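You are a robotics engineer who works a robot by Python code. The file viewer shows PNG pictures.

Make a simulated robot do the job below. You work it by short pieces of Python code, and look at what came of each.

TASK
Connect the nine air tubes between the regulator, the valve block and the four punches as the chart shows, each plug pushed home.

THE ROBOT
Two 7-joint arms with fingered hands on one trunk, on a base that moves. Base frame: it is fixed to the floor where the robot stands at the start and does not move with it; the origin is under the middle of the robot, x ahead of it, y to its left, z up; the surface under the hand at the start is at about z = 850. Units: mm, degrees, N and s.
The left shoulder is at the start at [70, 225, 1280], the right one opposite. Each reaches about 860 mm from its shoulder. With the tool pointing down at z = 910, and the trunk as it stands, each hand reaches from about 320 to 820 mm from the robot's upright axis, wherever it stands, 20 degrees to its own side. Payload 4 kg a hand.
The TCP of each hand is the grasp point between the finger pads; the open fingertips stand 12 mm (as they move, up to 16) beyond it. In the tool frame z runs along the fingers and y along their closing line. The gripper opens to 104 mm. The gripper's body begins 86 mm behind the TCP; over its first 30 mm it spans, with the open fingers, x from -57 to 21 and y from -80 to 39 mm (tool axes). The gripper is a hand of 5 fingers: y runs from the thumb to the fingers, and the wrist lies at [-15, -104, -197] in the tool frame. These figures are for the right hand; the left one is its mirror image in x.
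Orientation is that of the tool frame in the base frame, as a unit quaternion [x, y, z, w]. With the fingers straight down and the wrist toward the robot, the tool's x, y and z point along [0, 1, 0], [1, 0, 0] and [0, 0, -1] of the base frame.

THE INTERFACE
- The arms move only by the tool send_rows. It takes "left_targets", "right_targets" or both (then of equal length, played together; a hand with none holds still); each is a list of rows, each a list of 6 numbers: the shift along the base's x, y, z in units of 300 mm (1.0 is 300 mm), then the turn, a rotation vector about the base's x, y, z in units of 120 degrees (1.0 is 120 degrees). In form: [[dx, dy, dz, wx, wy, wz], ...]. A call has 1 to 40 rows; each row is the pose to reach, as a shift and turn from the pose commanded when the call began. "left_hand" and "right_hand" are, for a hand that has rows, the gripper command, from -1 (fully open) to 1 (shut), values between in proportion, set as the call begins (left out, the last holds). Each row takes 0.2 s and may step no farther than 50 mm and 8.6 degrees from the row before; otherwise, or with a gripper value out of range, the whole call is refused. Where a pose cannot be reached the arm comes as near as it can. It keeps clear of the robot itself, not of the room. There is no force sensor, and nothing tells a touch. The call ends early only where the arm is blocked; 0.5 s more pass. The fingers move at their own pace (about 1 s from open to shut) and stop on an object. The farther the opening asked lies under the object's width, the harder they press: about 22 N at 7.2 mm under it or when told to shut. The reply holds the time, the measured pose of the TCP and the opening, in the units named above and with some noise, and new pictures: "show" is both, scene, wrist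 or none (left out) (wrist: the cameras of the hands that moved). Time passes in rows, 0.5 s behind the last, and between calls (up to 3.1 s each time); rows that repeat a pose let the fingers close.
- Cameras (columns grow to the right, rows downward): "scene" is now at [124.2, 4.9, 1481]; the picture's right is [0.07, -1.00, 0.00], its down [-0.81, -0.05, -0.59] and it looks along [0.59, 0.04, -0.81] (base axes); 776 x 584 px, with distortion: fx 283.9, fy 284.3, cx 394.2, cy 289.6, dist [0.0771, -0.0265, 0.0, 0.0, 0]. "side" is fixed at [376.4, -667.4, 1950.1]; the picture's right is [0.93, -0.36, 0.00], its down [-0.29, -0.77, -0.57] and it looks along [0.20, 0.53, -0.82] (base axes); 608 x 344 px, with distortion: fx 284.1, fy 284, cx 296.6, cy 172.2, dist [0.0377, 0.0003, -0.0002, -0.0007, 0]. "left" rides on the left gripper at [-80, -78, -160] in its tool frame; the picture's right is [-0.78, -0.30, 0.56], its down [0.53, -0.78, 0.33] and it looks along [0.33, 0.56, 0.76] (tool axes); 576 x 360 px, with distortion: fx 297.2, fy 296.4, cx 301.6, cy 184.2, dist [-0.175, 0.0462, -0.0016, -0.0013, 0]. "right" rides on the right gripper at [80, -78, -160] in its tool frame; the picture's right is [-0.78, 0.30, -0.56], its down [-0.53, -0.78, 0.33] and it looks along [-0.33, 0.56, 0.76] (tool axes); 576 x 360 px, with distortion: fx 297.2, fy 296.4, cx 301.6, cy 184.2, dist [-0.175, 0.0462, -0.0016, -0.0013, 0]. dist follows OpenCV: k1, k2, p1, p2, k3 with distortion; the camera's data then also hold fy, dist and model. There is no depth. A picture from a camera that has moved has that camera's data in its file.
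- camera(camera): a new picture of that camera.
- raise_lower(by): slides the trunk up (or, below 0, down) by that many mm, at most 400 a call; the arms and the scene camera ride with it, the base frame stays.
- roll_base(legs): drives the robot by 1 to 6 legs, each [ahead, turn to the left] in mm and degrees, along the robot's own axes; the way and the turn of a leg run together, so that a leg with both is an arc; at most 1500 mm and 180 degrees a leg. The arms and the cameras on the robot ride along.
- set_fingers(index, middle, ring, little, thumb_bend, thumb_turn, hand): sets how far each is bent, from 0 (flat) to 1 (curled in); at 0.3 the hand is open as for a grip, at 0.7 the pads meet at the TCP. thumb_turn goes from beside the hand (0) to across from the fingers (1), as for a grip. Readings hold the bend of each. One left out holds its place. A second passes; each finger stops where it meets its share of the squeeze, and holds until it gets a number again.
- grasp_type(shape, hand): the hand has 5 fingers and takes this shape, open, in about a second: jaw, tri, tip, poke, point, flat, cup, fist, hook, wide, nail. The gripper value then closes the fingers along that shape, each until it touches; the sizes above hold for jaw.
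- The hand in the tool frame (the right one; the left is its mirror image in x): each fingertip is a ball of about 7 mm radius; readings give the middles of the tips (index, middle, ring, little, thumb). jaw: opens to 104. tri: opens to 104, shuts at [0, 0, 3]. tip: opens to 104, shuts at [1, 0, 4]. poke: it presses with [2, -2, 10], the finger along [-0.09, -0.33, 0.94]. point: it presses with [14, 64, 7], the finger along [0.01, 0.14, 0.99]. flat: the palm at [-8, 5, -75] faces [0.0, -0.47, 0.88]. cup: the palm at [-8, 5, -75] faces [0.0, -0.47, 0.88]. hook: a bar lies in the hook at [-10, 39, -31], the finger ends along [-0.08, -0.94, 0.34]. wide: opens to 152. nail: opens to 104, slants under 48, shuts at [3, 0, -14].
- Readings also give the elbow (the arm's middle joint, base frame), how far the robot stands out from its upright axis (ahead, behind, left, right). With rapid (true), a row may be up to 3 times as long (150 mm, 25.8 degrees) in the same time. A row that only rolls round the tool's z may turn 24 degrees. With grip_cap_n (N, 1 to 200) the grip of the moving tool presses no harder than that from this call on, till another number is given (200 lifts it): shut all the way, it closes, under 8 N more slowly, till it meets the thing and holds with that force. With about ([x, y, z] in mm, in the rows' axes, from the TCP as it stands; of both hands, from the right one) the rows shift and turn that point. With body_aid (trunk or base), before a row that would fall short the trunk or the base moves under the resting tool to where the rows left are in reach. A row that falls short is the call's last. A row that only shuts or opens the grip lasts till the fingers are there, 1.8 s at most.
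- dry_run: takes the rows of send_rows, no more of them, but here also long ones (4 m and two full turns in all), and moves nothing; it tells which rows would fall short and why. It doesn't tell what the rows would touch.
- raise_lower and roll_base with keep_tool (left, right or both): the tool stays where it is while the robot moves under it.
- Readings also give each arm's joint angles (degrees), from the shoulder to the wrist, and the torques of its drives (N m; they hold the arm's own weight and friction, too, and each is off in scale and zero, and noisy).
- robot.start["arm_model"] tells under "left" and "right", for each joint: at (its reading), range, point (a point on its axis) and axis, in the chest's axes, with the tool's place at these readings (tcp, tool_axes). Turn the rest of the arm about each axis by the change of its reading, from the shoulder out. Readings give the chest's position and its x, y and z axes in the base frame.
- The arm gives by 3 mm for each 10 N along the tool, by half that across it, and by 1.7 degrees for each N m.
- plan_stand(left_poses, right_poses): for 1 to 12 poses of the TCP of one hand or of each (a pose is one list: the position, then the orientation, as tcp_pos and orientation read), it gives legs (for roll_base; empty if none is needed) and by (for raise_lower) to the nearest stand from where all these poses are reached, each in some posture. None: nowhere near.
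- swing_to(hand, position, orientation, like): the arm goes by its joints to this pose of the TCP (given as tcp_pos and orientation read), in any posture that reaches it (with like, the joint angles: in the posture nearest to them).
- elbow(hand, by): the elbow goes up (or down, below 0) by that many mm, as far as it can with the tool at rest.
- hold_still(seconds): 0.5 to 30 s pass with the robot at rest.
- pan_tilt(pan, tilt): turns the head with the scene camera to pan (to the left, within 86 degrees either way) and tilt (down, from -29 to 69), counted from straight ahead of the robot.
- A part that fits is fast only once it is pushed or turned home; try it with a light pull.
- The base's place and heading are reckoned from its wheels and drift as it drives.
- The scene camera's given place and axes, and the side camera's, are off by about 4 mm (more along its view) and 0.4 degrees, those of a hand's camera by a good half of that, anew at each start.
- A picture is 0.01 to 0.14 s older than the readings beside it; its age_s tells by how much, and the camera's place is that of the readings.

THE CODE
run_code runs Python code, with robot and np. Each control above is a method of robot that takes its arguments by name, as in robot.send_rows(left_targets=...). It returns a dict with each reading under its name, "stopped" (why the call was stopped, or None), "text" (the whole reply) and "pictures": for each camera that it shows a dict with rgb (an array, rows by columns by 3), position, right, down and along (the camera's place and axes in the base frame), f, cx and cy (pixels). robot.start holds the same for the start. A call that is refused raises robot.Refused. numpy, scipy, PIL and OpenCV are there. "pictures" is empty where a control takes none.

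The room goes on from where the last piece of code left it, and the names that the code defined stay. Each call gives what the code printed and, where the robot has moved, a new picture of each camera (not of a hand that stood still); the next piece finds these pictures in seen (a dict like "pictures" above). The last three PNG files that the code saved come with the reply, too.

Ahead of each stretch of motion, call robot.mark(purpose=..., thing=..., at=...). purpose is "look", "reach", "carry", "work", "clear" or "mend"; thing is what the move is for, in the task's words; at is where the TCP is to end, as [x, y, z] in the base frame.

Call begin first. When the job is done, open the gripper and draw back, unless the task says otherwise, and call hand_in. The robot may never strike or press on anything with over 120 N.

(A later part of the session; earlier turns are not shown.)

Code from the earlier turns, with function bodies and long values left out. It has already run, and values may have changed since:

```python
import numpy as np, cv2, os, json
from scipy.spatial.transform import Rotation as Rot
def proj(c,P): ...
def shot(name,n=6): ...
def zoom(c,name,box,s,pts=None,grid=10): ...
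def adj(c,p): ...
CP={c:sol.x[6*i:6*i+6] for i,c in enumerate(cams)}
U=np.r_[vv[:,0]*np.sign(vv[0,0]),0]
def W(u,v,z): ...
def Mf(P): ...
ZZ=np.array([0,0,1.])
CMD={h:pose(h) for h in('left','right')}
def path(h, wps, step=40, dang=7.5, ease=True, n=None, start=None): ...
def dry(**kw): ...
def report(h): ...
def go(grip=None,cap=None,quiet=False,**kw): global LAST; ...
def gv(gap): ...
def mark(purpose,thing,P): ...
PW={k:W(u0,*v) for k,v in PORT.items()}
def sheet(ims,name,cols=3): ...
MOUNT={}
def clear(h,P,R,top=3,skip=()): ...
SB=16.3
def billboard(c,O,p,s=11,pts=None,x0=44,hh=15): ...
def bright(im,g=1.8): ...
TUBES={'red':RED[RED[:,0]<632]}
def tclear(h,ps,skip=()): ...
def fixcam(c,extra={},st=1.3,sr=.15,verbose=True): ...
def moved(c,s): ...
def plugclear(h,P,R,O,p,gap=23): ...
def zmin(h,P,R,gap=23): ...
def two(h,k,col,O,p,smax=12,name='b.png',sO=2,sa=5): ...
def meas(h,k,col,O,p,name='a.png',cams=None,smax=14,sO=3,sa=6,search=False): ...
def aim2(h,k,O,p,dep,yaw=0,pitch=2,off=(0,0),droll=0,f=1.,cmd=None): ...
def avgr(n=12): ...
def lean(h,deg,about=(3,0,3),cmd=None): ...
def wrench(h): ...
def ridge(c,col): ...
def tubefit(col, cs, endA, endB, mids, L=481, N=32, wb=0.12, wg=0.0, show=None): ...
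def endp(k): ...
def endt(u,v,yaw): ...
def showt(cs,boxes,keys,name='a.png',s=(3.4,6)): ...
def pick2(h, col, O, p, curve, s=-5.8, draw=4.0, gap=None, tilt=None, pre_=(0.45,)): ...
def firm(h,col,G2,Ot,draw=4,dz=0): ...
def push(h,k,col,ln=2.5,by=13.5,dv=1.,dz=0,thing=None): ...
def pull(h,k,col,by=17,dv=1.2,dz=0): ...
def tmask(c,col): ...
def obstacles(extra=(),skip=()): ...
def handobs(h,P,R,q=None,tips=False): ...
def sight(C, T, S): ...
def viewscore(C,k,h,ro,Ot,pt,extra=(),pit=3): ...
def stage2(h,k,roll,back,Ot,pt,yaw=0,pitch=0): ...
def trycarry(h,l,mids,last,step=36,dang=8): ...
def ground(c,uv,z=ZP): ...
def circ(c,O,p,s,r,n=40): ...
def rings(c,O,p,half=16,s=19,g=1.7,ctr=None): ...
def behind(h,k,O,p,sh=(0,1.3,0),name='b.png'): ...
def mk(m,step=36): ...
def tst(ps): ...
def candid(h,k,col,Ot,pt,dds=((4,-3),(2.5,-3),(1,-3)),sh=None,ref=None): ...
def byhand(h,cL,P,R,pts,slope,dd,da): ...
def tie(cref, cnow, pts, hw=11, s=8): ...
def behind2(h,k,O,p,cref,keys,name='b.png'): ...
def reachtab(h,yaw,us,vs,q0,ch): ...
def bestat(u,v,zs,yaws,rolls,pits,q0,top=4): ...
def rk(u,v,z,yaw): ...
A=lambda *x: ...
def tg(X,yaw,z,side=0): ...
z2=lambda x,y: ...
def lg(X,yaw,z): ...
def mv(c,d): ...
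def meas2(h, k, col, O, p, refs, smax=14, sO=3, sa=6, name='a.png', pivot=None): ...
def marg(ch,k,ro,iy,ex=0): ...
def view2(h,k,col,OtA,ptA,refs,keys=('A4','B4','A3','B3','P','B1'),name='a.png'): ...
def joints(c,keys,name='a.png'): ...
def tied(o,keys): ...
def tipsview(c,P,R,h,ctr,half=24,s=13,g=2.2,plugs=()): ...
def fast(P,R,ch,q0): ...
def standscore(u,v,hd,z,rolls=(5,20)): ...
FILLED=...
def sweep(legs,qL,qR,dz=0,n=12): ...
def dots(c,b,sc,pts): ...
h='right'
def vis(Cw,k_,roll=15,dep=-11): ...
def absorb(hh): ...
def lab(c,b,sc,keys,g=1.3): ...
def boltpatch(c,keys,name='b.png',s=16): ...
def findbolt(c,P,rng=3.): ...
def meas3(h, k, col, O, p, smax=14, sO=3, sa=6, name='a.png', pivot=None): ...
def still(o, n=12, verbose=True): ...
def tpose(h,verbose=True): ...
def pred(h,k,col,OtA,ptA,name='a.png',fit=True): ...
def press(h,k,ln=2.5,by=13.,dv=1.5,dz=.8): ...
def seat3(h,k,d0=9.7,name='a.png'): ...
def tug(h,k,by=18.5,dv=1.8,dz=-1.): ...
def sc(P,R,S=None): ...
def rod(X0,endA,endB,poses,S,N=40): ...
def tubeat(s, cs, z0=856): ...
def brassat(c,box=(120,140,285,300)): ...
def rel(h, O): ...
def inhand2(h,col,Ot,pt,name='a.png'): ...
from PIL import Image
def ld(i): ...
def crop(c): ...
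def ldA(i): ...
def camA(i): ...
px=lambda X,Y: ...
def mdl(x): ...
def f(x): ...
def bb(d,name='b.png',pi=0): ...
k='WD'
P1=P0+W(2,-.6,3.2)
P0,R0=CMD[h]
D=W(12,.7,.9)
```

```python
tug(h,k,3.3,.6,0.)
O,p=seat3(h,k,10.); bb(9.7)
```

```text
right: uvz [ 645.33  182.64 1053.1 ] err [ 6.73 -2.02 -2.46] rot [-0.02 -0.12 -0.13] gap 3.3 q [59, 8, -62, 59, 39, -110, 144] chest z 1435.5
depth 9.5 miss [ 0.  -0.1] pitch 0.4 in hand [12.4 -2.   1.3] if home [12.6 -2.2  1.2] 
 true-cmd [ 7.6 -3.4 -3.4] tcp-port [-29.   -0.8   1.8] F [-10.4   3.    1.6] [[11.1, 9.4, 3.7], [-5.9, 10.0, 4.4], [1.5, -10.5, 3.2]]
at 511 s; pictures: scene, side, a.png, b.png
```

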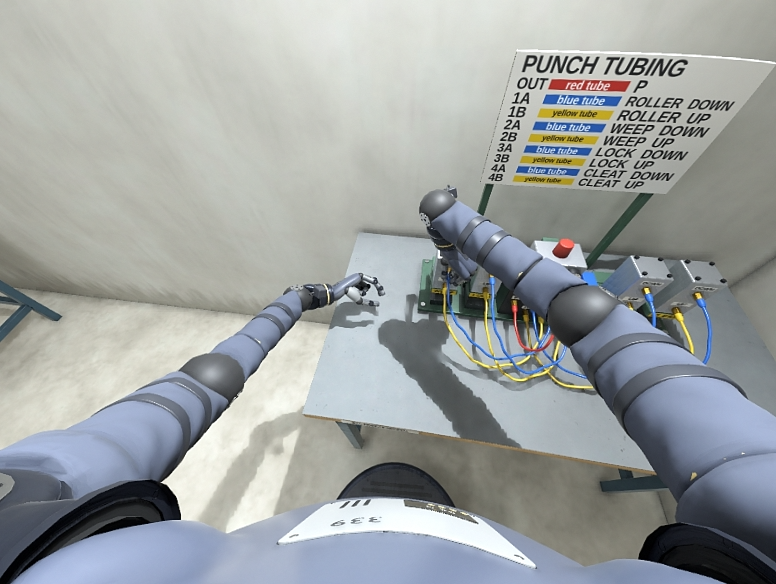

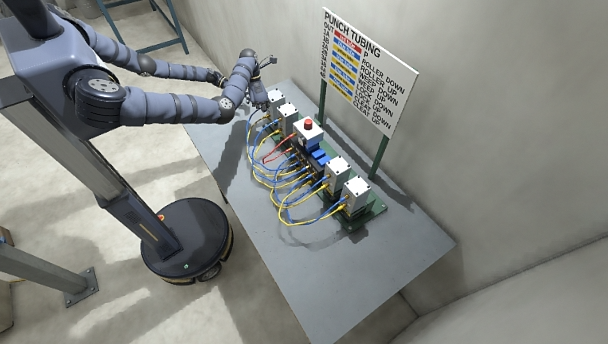

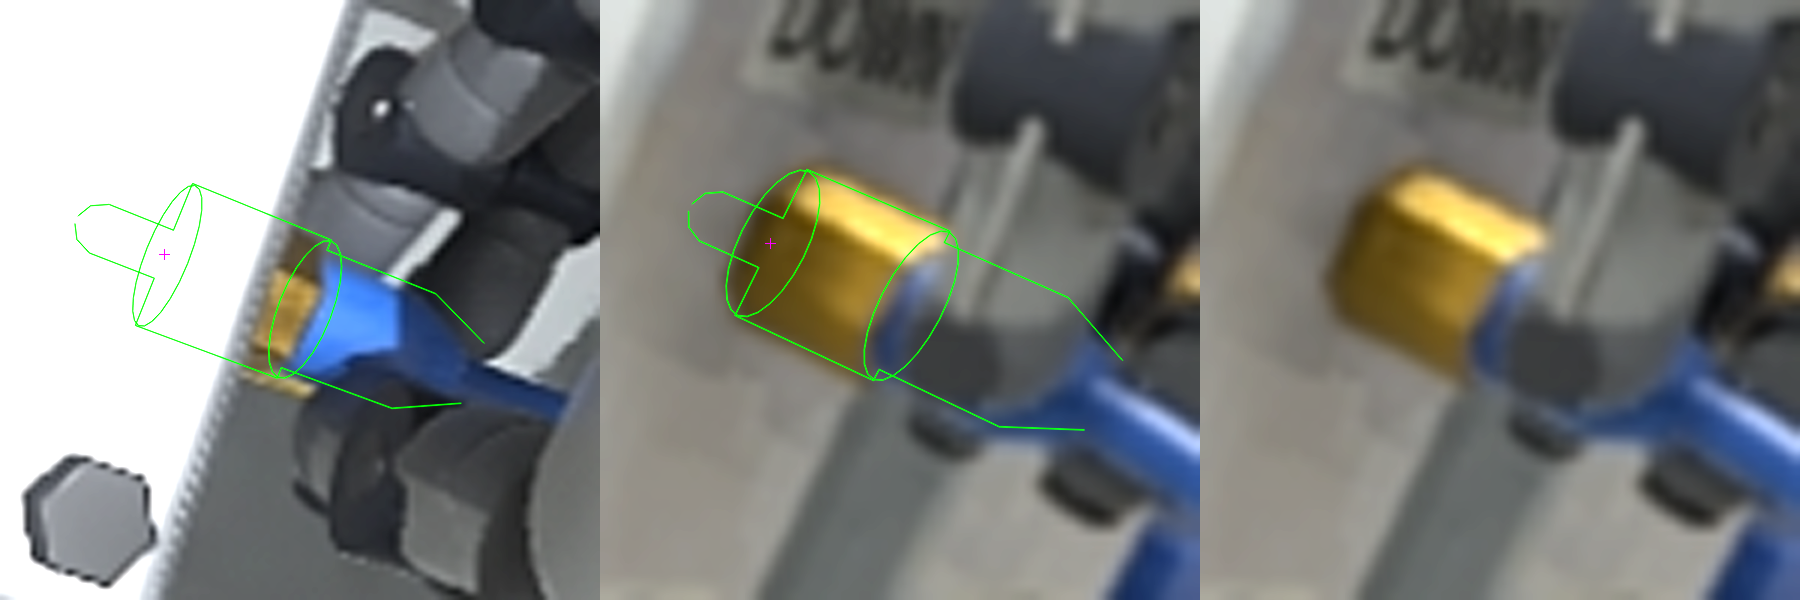

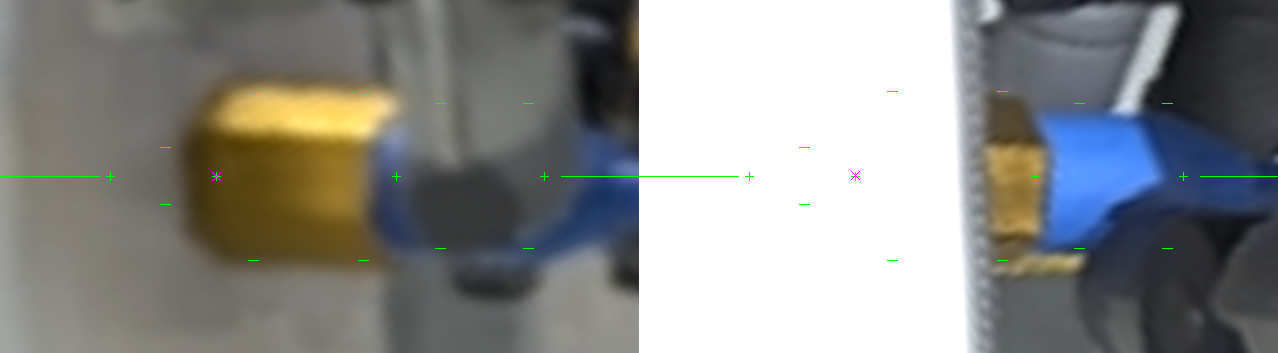

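```python
if 'WD' not in FILLED:
    (FILLED.add if isinstance(FILLED,set) else FILLED.append)('WD')
P0,R0=CMD[h]
Pe=P0+W(-2,6,38)
mark('clear','blue tube: WEEP DOWN',Pe)
go(right=[(P0+W(5.5,.4,-.3),R0),(P0+W(4.5,.6,0),R0)],grip=gv(21),quiet=True)
go(right=[(P0+W(3,-1.0,8),R0),(P0+W(1,-4,22),R0),(P0+W(-2,-7,38),R0)])
O,p=seat3(h,k,10.); bb(9.7)
```

```text
right: uvz [ 640.11  176.28 1093.3 ] err [ 3.51 -1.38 -0.26] rot [-0.13 -0.11 -0.01] gap 20.4 q [65, 12, -69, 65, 50, -112, 148] chest z 1435.3
depth 10.1 miss [-0.   0.1] pitch 1.2 in hand [21.9 -0.3 41.3] if home [21.4 -0.4 41.2] 
 true-cmd [ 3.6 -4.  -1.5] tcp-port [-35.   -8.4  41.6] F [ 1.3 -0.5 -0.8] [[8.7, 16.6, 2.9], [-7.3, 17.5, 4.3], [0.1, -17.8, 2.7]]
at 513 s; pictures: scene, right, side, a.png, b.png
```

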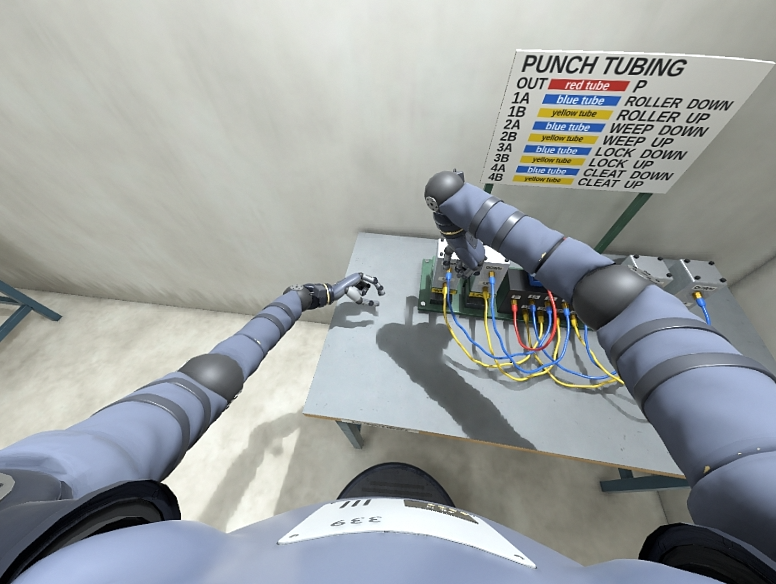

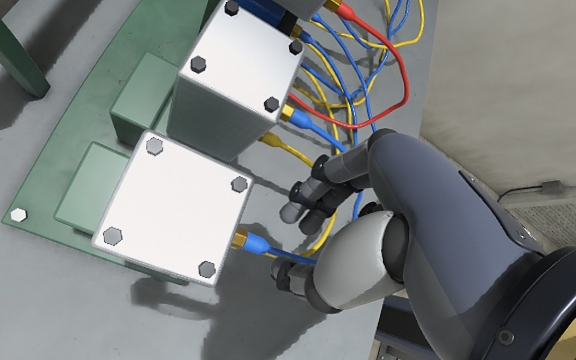

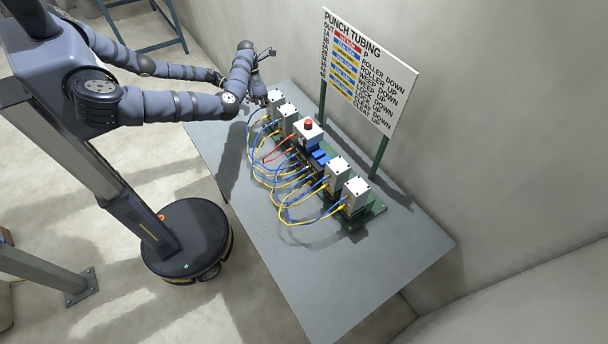

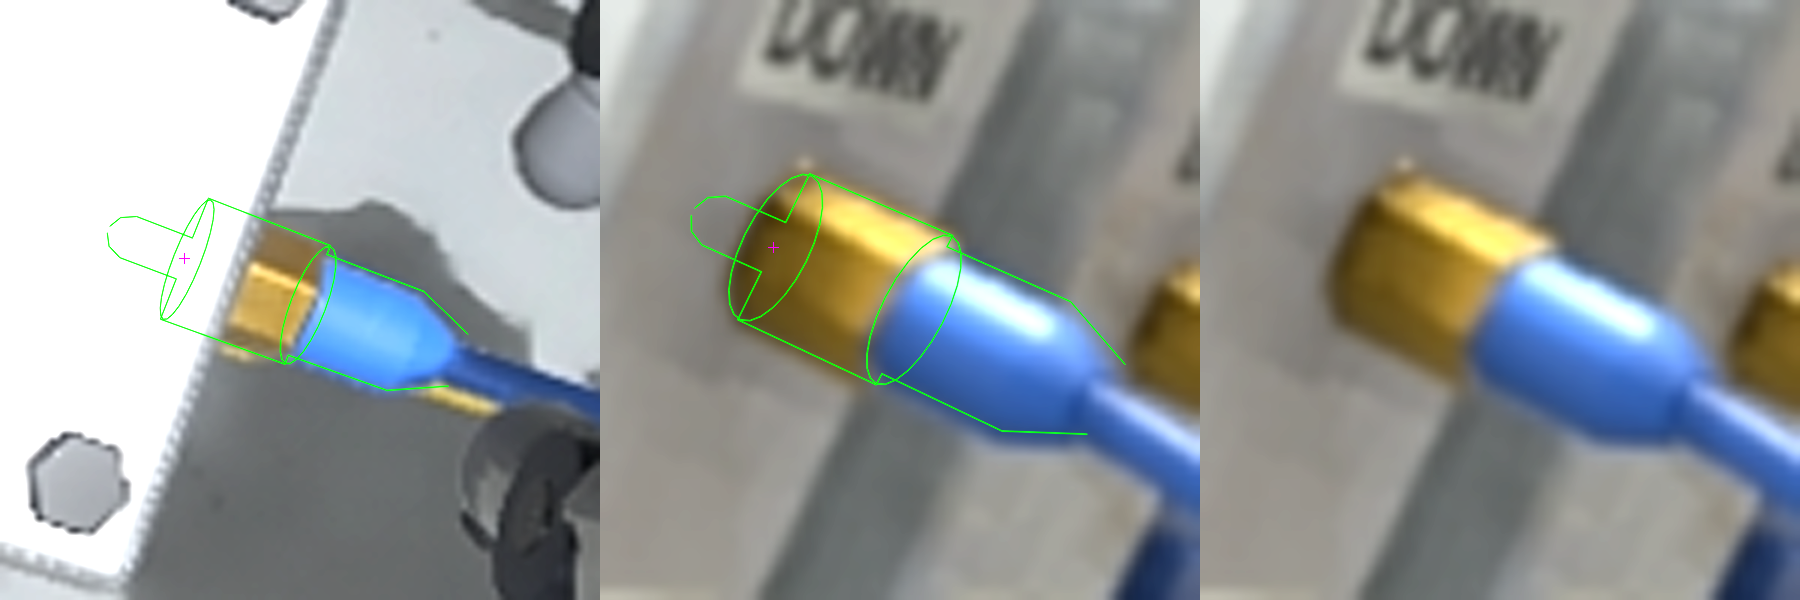

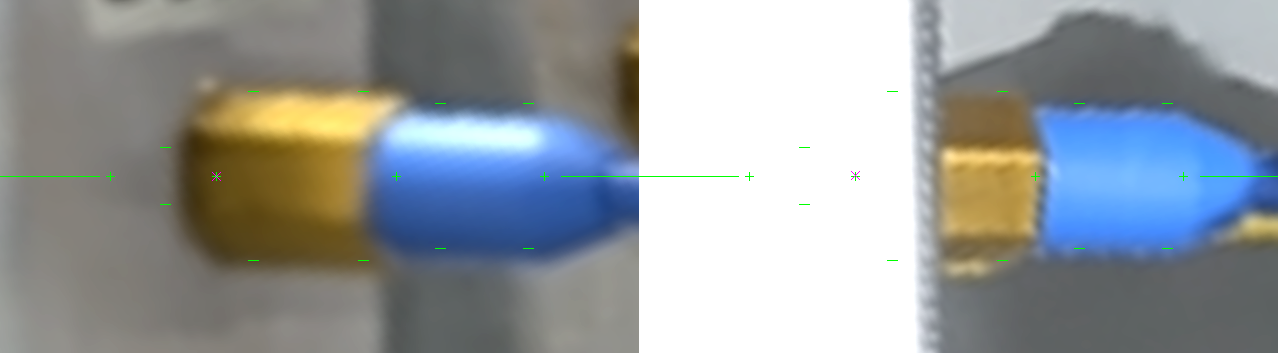

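```python
print({kk:Mf(PW[kk]).round(1).tolist() for kk in PW}); print(FILLED)
print(report('left'))
```

```text
{'A1': [675.3, -63.9, 950.8], 'B1': [675.3, -63.9, 898.8], 'A2': [675.3, -107.9, 950.8], 'B2': [675.3, -107.9, 898.8], 'A3': [675.3, -151.9, 950.8], 'B3': [675.3, -151.9, 898.8], 'A4': [675.3, -195.9, 950.8], 'B4': [675.3, -195.9, 898.8], 'P': [675.3, -20.0, 940.7], 'OUT': [675.2, -49.9, 1067.4], 'WD': [675.2, 182.1, 1050.4], 'WU': [675.2, 182.1, 985.5], 'LD': [675.2, 72.1, 1050.4], 'LU': [675.2, 72.1, 985.5], 'RD': [675.2, -287.9, 1050.4], 'RU': [675.2, -287.9, 985.5], 'CD': [675.2, -398.1, 1050.4], 'CU': [675.2, -398.1, 985.5]}
{'RD', 'WD', 'B2', 'RU', 'LD', 'B1', 'A1', 'LU', 'B4', 'CU', 'A2', 'WU', 'P', 'A4', 'B3', 'CD', 'OUT', 'A3'}
left: uvz [627.71 370.01 944.7 ] err [-1.12  0.7  -0.61] rot [ 0.09 -0.    0.03] gap 19.7 q [33, 16, -34, 37, -58, 50, 126] chest z 1435.3
at 513 s; pictures: none, as the robot has not moved
```

```python
cL=still('left',n=24); 
cr=shot('right',16); c0=adj(cr,CP['right']); cR,n=fixcam(c0,st=2.5,sr=.25)
def bbs(c,keys,name,g=1.5,s=9,cols=3):
    ims=[]
    for q in keys:
        im=bright(billboard(c,PW[q]-SB*U,U,x0=30,s=s,hh=14),g).copy(); cv2.putText(im,q,(5,20),0,.7,(255,0,255),2); ims.append(im)
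    sheet(ims,name,cols)
bbs(cL,['WD','WU','LD','LU','P','OUT'],'a.png')
bbs(cR,['WD','LD','LU','OUT','A1','A2'],'b.png')
Image.fromarray(bright(zoom(cL,None,(400,20,576,290),5,grid=0),1.3)).save('c.png')
```

```text
still [[0.11, 0.04, 0.98], [0.2, 0.08, 1.0], [-0.03, -0.02, 1.0]]
bolts ['wFL', 'wFR', 'wBL', 'wBR', 'lFL', 'lFR', 'lBL', 'lBR'] before [[-3.5, -2.7], [-3.1, -2.3], [-3.1, -3.3], [-2.8, -2.2], [-2.6, -1.0], [-2.2, -1.0], [-2.5, -1.1], [-1.9, -1.7]] shift [ 1.76 -0.47 -1.21] [ 0.04 -0.03  0.2 ]
at 513 s; pictures: a.png, b.png, c.png
```

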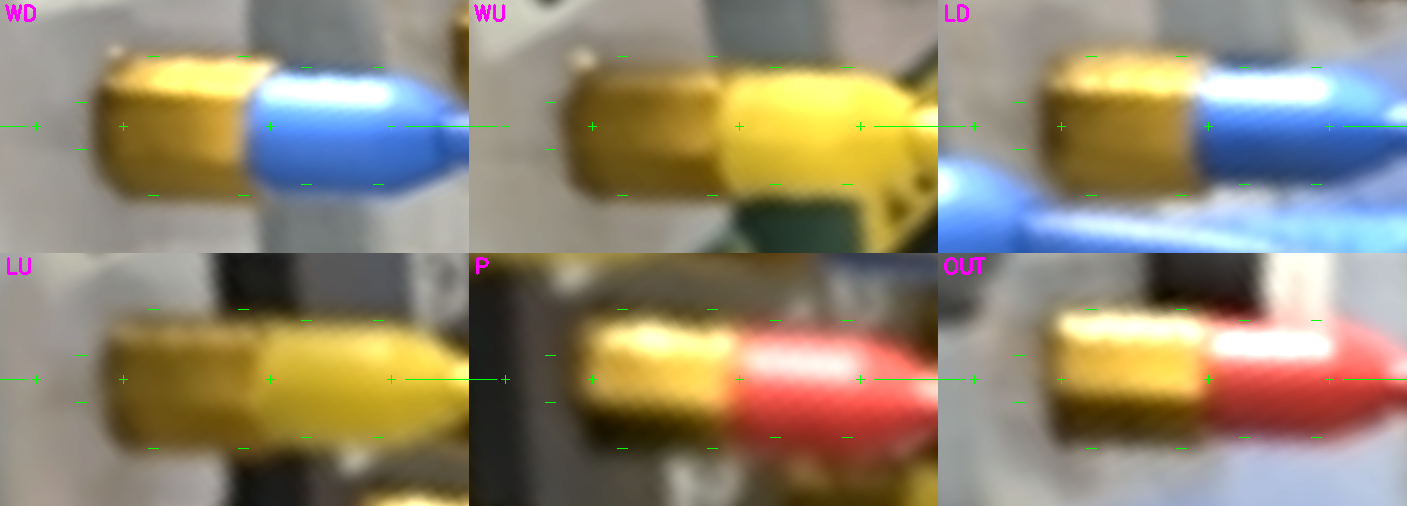

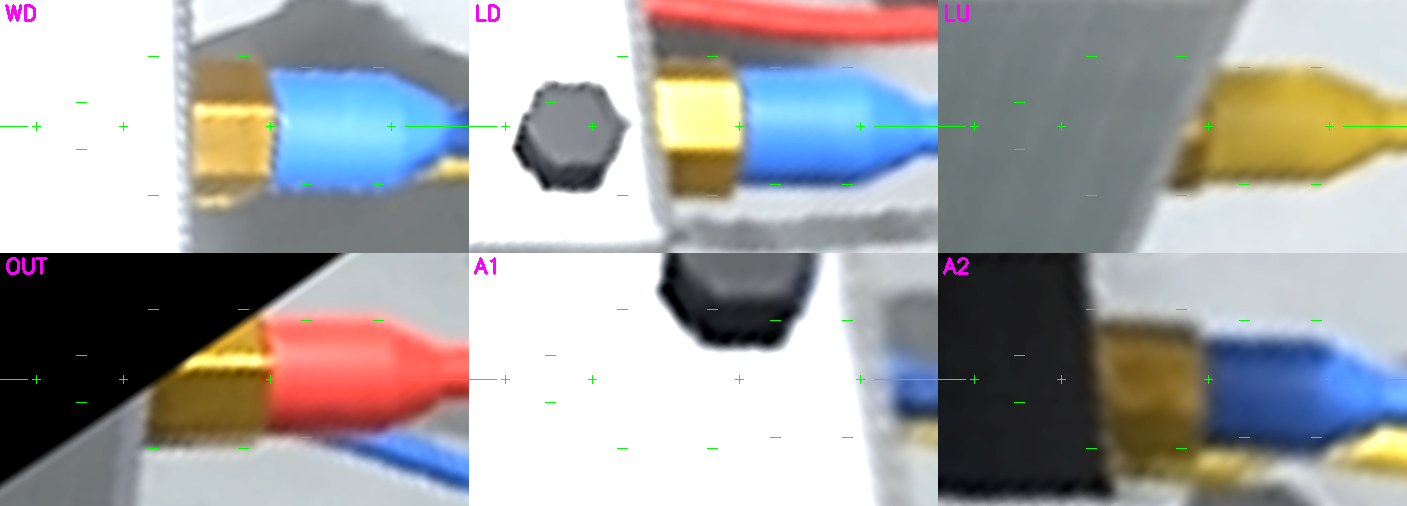

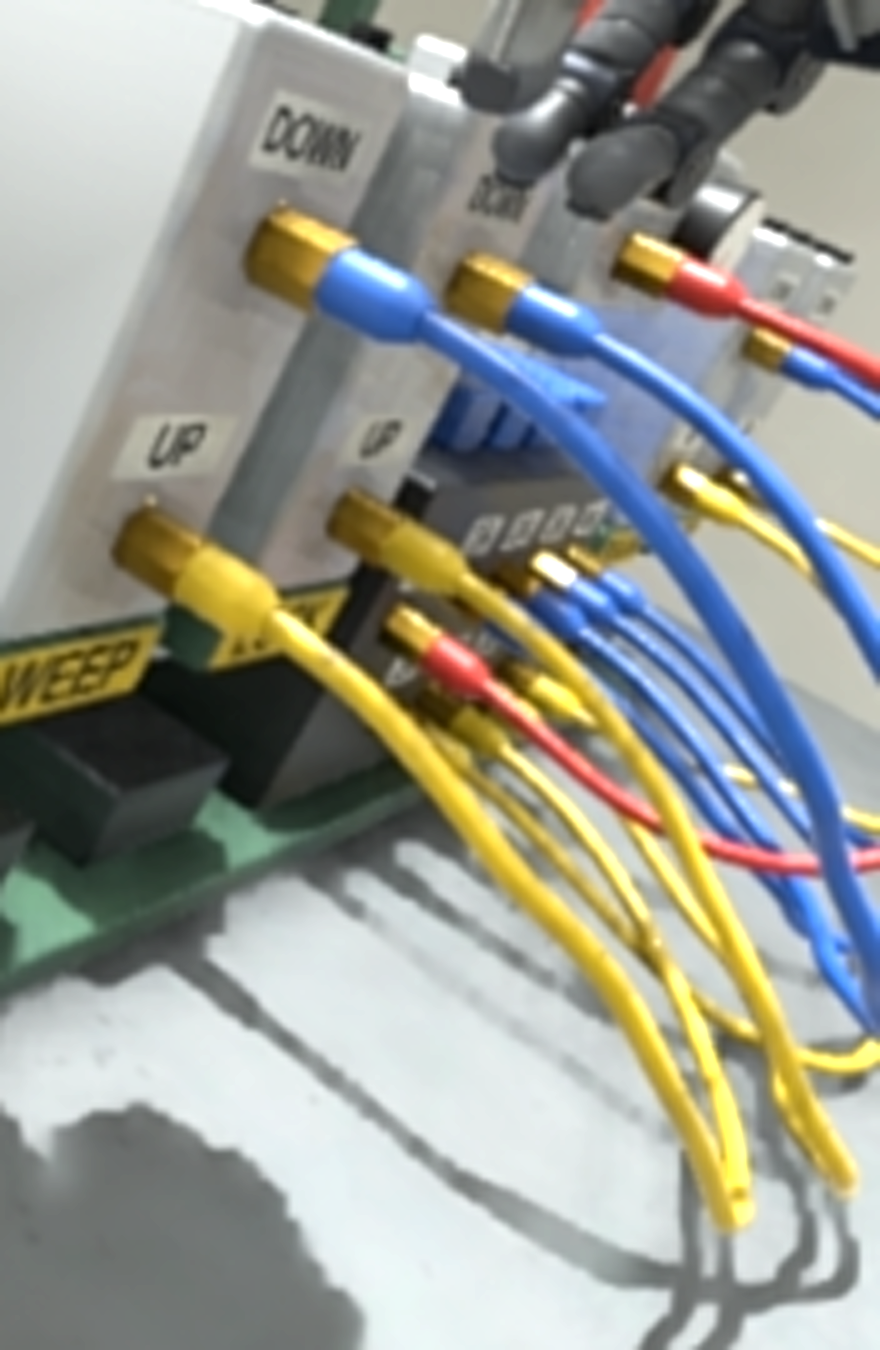

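```python
bbs(cL,['A1','A2','A3','A4','B1','B2','B3','B4','RD','RU','CD','CU'],'a.png',s=8,cols=4,g=1.5)
bbs(cR,['A1','A2','A3','A4','B1','B2','B3','B4','RD','RU','CD','CU'],'b.png',s=8,cols=4,g=1.5)
Image.fromarray(bright(zoom(cR,None,(250,0,450,150),7,grid=0),1.3)).save('c.png')
print(Mf(cR['position']),Mf(cL['position']))
```

```text
[ 721.54  197.62 1263.26] [ 532.66  478.45 1080.9 ]
at 513 s; pictures: a.png, b.png, c.png
```

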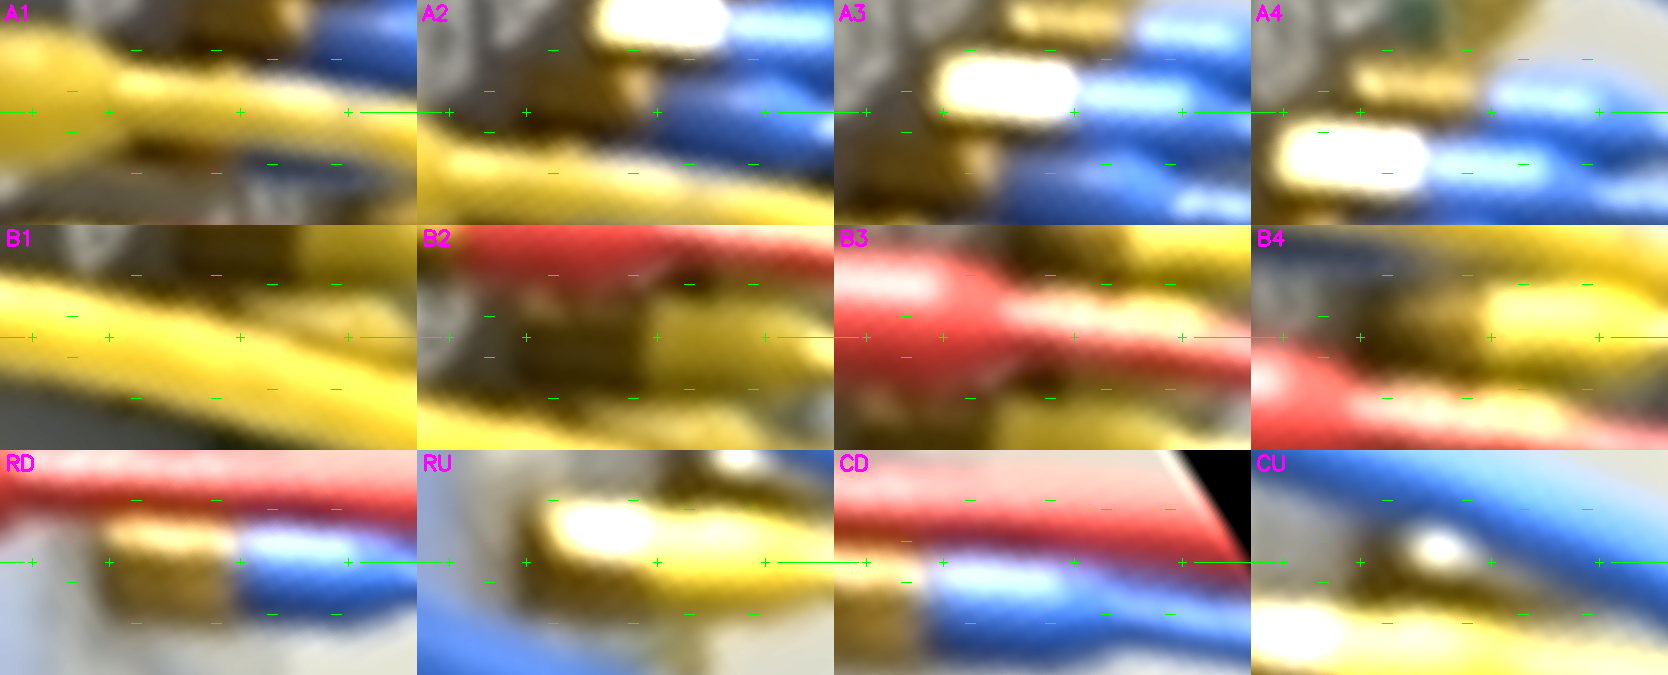

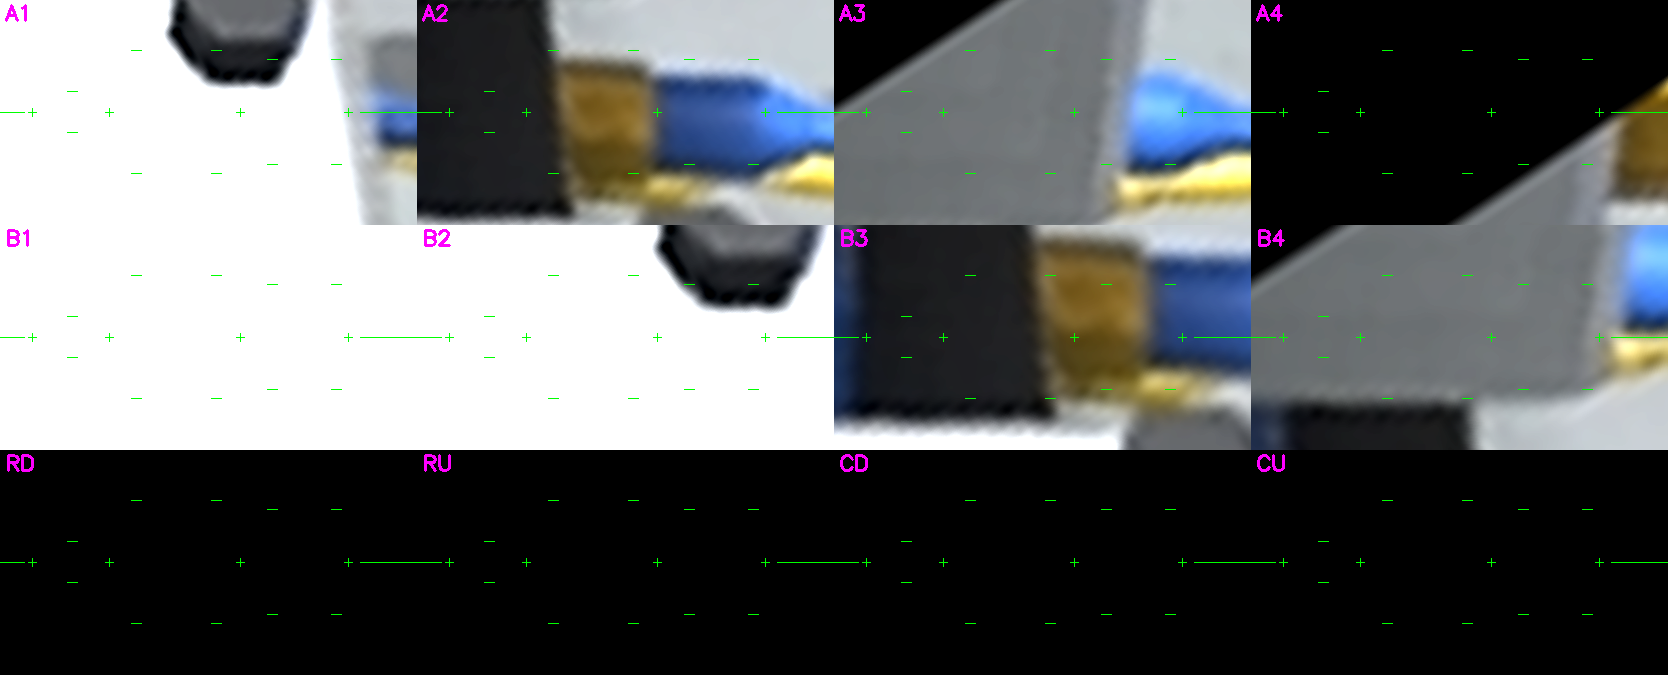

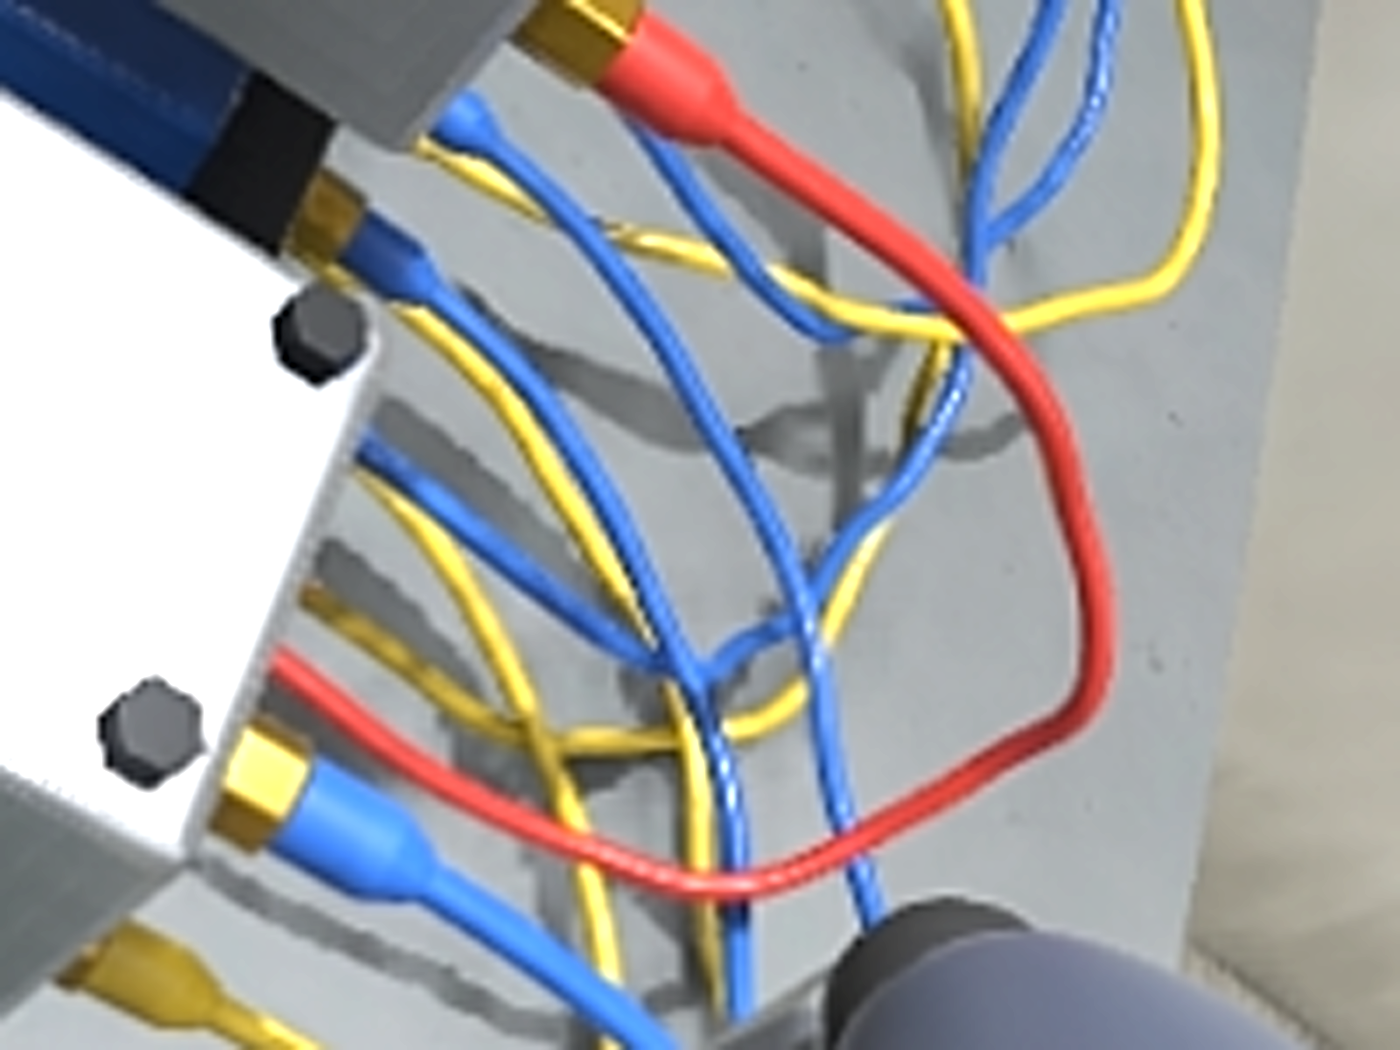

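```python
print(TUBES.keys())
r=robot.camera(camera='scene'); print({a:b for a,b in r.items() if a not in('pictures','text')})
```

```text
dict_keys(['red', 'y3', 'bb', 'y4', 'ba', 'y2', 'y1', 'bc', 'bd'])
{'stopped': None, 'taken': ''}
at 513 s; pictures: none, as the robot has not moved
```

```python
from matplotlib.path import Path as MPath
```

```text
Traceback (most recent call last):
  File "code461", line 1, in <module>
    from matplotlib.path import Path as MPath
ModuleNotFoundError: No module named 'matplotlib'
at 513 s; pictures: none, as the robot has not moved
```

```python
hm=np.zeros((360,576),np.uint8); cv2.fillPoly(hm,[np.array([(262,205),(305,150),(372,118),(425,122),(505,182),(576,228),(576,360),(430,360),(395,312),(330,326),(262,295)])],1)
t_,Rm_=MOUNT['right']
def vcam(P,R):
    c=dict(cR); c['position']=P+R@t_; Q=Rm_@R.T; c['right'],c['down'],c['along']=Q[0],Q[1],Q[2]; return c
P0,R0=CMD['right']
ct=vcam(P0,R0); print(Mf(ct['position']),np.round(ct['along']-cR['along'],3))
KEYS=['A1','A2','A3','A4','B1','B2','B3','B4','RD','RU','CD','CU']
SP=[];SK=[]
for q in PW:
    for s in range(4,40,5): SP.append(np.r_[PW[q]-U*s,7.5]); SK.append(q)
    for s in range(42,90,4): SP.append(np.r_[PW[q]-U*s-ZZ*((s-38)**2/200.),3]); SK.append(q)
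SP=np.array(SP); SK=np.array(SK)
def vis(c,keys=KEYS):
    out={}
    for q in keys:
        X=PW[q]-U*SB; d=X-c['position']; L=np.linalg.norm(d); e=d/L
        if e@c['along']<.55: out[q]=0; continue
        a=proj(c,[X+U*14,X,X-U*20])
        if (a[:,0]<8).any() or (a[:,0]>568).any() or (a[:,1]<8).any() or (a[:,1]>352).any() or hm[a[:,1].astype(int),a[:,0].astype(int)].any(): out[q]=0; continue
        S=SP[SK!=q]; w=S[:,:3]-c['position']; t=w@e; dd=np.linalg.norm(w-np.outer(t,e),axis=1)-S[:,3]; m=dd[t<L-5].min() if (t<L-5).any() else 99
        out[q]=np.linalg.norm(a[0]-a[2])/34*np.clip((m+1)/7,0,1)
    return out
res=[]
for u in range(460,601,35):
  for v in range(-120,121,30):
    for z in (1120,1150):
      for psi in range(0,121,15):
        R=Rot.from_rotvec(ZZ*np.radians(psi)).as_matrix()@R0; P=W(u,v,z); o=vis(vcam(P,R)); x=np.array(list(o.values()))
        res.append((round(float(np.sqrt(x).sum()),2),u,v,z,psi,x.round(2).tolist()))
res.sort(reverse=True)
for r_ in res[:14]: print(r_)
print()
for r_ in [r for r in res if r[2]>=0][:10]: print(r_)
```

```text
[ 720.25  203.73 1268.47] [ 0.  0. -0.]
(9.71, 495, -60, 1120, 45, [0.83, 0.79, 0.75, 0.71, 0.44, 0.39, 0.68, 0.65, 0.77, 0.68, 0.66, 0.6])
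(9.69, 530, -60, 1120, 45, [0.85, 0.81, 0.77, 0.73, 0.44, 0.28, 0.69, 0.66, 0.79, 0.69, 0.67, 0.61])
(9.59, 495, -60, 1150, 45, [0.77, 0.74, 0.71, 0.67, 0.34, 0.66, 0.64, 0.61, 0.73, 0.65, 0.63, 0.57])
(9.51, 565, -60, 1120, 30, [0.33, 0.85, 0.81, 0.77, 0.28, 0.38, 0.72, 0.69, 0.84, 0.74, 0.71, 0.64])
(9.51, 530, -60, 1150, 45, [0.6, 0.75, 0.72, 0.68, 0.35, 0.61, 0.65, 0.62, 0.74, 0.66, 0.64, 0.58])
(9.48, 460, -60, 1150, 45, [0.75, 0.72, 0.69, 0.66, 0.32, 0.65, 0.63, 0.6, 0.71, 0.64, 0.62, 0.57])
(9.47, 600, -60, 1120, 30, [0.34, 0.84, 0.8, 0.76, 0.29, 0.37, 0.71, 0.68, 0.83, 0.73, 0.71, 0.63])
(9.25, 460, -60, 1120, 60, [0.73, 0.7, 0.67, 0.65, 0.47, 0.29, 0.62, 0.59, 0.69, 0.62, 0.61, 0.56])
(9.24, 495, -60, 1150, 60, [0.72, 0.69, 0.66, 0.64, 0.39, 0.44, 0.6, 0.58, 0.68, 0.61, 0.6, 0.55])
(9.24, 495, -60, 1120, 60, [0.77, 0.73, 0.7, 0.67, 0.49, 0.15, 0.64, 0.58, 0.72, 0.64, 0.63, 0.57])
(9.22, 495, -90, 1120, 60, [0.42, 0.76, 0.72, 0.69, 0.13, 0.64, 0.66, 0.63, 0.75, 0.67, 0.65, 0.59])
(9.19, 565, -60, 1120, 45, [0.83, 0.82, 0.77, 0.73, 0.43, 0.0, 0.69, 0.66, 0.8, 0.7, 0.68, 0.61])
(9.19, 495, -30, 1120, 45, [0.8, 0.4, 0.73, 0.69, 0.71, 0.41, 0.66, 0.34, 0.74, 0.66, 0.64, 0.4])
(9.18, 460, -60, 1150, 60, [0.69, 0.67, 0.64, 0.62, 0.39, 0.53, 0.59, 0.57, 0.66, 0.6, 0.58, 0.53])

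(8.55, 460, 0, 1150, 45, [0.71, 0.05, 0.65, 0.62, 0.64, 0.62, 0.59, 0.21, 0.66, 0.6, 0.58, 0.53])
(8.47, 565, 0, 1150, 30, [0.78, 0.0, 0.71, 0.67, 0.69, 0.28, 0.64, 0.36, 0.73, 0.64, 0.63, 0.52])
(8.45, 600, 0, 1150, 30, [0.77, 0.0, 0.7, 0.66, 0.68, 0.3, 0.63, 0.36, 0.72, 0.64, 0.62, 0.53])
(8.32, 530, 0, 1150, 45, [0.74, 0.0, 0.67, 0.64, 0.66, 0.64, 0.61, 0.21, 0.68, 0.61, 0.59, 0.37])
(8.31, 495, 0, 1150, 45, [0.73, 0.0, 0.66, 0.63, 0.65, 0.63, 0.6, 0.21, 0.67, 0.61, 0.59, 0.41])
(8.11, 565, 0, 1150, 45, [0.75, 0.0, 0.68, 0.64, 0.67, 0.64, 0.3, 0.21, 0.69, 0.62, 0.6, 0.37])
(8.06, 495, 0, 1150, 60, [0.68, 0.0, 0.63, 0.6, 0.62, 0.6, 0.56, 0.13, 0.64, 0.58, 0.56, 0.49])
(8.04, 495, 0, 1120, 45, [0.77, 0.17, 0.7, 0.67, 0.69, 0.66, 0.37, 0.02, 0.71, 0.64, 0.62, 0.08])
(8.02, 600, 0, 1120, 30, [0.82, 0.0, 0.74, 0.71, 0.73, 0.7, 0.23, 0.19, 0.76, 0.67, 0.65, 0.1])
(7.99, 460, 30, 1150, 45, [0.69, 0.43, 0.63, 0.6, 0.62, 0.6, 0.15, 0.0, 0.64, 0.58, 0.56, 0.45])
at 513 s; pictures: none, as the robot has not moved
```

```python
P0,R0=CMD['right']
Rz=lambda a:Rot.from_rotvec(ZZ*np.radians(a)).as_matrix()
R1=Rz(45)@R0
pr=path('right',[(W(612,140,1128),Rz(6)@R0),(W(490,-60,1134),R1)],step=45,dang=8)
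PL0,RL0=CMD['left']
print(np.array([Mf(RL0[:,i]) for i in range(3)]).round(2))
pl=path('left',[(W(450,450,1030),RL0)],n=len(pr))
print(len(pr),dry(right=pr,left=pl))
print([clear('right',*p,top=1) for p in pr]); print(tclear('right',pr)); print(tclear('left',pl),[clear('left',*p,top=1) for p in pl][:3])
print(vis(vcam(*pr[-1])))
```

```text
[[ 0.32  0.52 -0.79]
 [ 0.94 -0.22  0.24]
 [-0.05 -0.82 -0.57]]
8 every row is in reach
left fingertips at the last pose, as now bent (base frame): [[347.0, 538.0, 1038.0], [351.0, 547.0, 1024.0], [323.0, 605.0, 1040.0], [322.0, 617.0, 1034.0], [316.0, 543.0, 1023.0]]
right fingertips at the last pose, as now bent (base frame): [[509.0, 51.0, 1124.0], [500.0, 38.0, 1124.0], [481.0, 31.0, 1187.0], [474.0, 21.0, 1194.0], [478.0, 67.0, 1134.0]]
[[(35.9, 'W', 24)], [(60.8, 'L', 24)], [(73.0, 'plugLD', 24)], [(88.6, 'plugLD', 24)], [(104.6, 'plugOUT', 22)], [(112.5, 'plugOUT', 22)], [(127.2, 'plugOUT', 22)], [(134.6, 'plugOUT', 22)]]
{'red': (80, 5), 'y3': (245, 5), 'bb': (201, 5), 'y4': (245, 7), 'ba': (240, 7), 'y2': (135, 0), 'y1': (115, 0), 'bc': (193, 6), 'bd': (72, 2)}
{'red': (372, 0), 'y3': (426, 0), 'bb': (422, 0), 'y4': (557, 0), 'ba': (554, 0), 'y2': (287, 0), 'y1': (178, 0), 'bc': (218, 2), 'bd': (298, 0)} [[(142.7, 'plate', 25)], [(165.9, 'plate', 25)], [(191.5, 'plate', 25)]]
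{'A1': np.float64(0.7956189254864984), 'A2': np.float64(0.7608814493825021), 'A3': np.float64(0.7264256376311193), 'A4': np.float64(0.6927401137665711), 'B1': np.float64(0.3875880767259678), 'B2': np.float64(0.5469933954850489), 'B3': np.float64(0.6557574102872935), 'B4': np.float64(0.6288490412423065), 'RD': np.float64(0.7501098624568959), 'RU': np.float64(0.6654969767047543), 'CD': np.float64(0.6482307129315206), 'CU': np.float64(0.5860484253963663)}
at 513 s; pictures: scene, side
```

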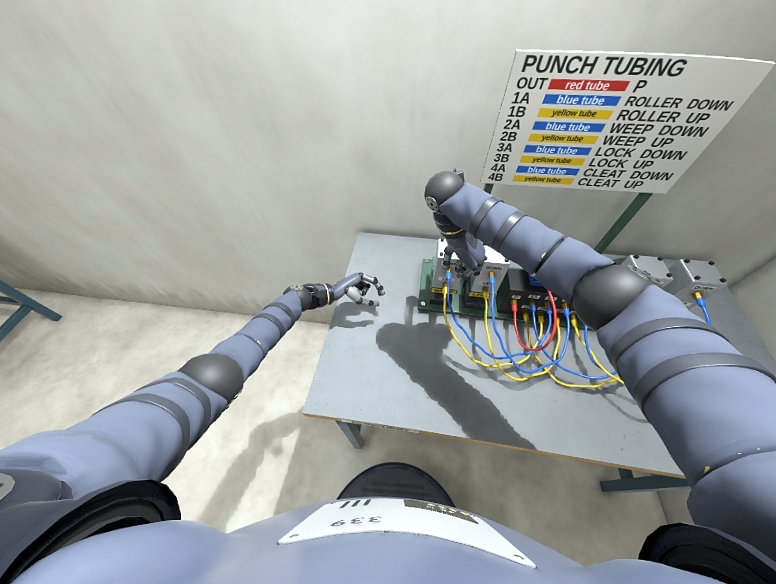

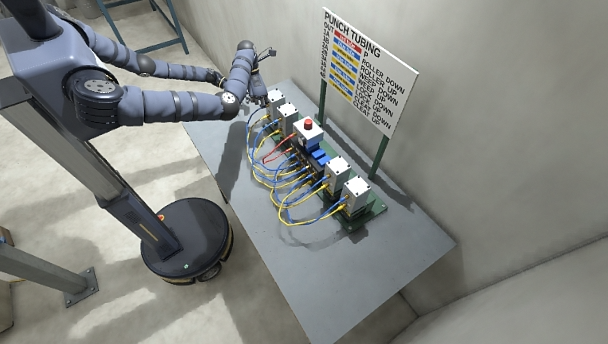

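```python
pr=path('right',[(W(610,140,1130),Rz(6)@R0),(W(458,-60,1152),R1)],step=45,dang=8)
pl=path('left',[(W(450,450,1030),RL0)],n=len(pr))
print(dry(right=pr,left=pl)[:60])
mark('clear','air tubes',pr[-1][0])
go(right=pr,left=pl,grip=-1)
cr=shot('right',24); c0=adj(cr,CP['right'])
Image.fromarray(bright(zoom(c0,None,(0,0,576,360),3,grid=0),1.2)).save('c.png')
bbs(c0,['A1','A2','A3','A4','B1','B2','B3','B4','RD','RU','CD','CU','P','OUT','LD','LU'],'a.png',s=8,cols=4,g=1.4)
```

```text
every row is in reach
left fingertips at the last pose, as n
right: uvz [ 459.97  -62.2  1150.  ] err [ 1.97 -2.2  -2.  ] rot [ 0.02 -0.37  0.33] gap 102.9 q [76, 76, -89, 131, 58, -91, 114] chest z 1436.2
left: uvz [ 450.36  452.1  1027.7 ] err [ 0.36  2.1  -2.3 ] rot [ 0.09 -0.    0.03] gap 95.2 q [-2, 48, -25, 94, -54, 38, 141] chest z 1436.2
at 518 s; pictures: scene, right, left, side, c.png, a.png
```

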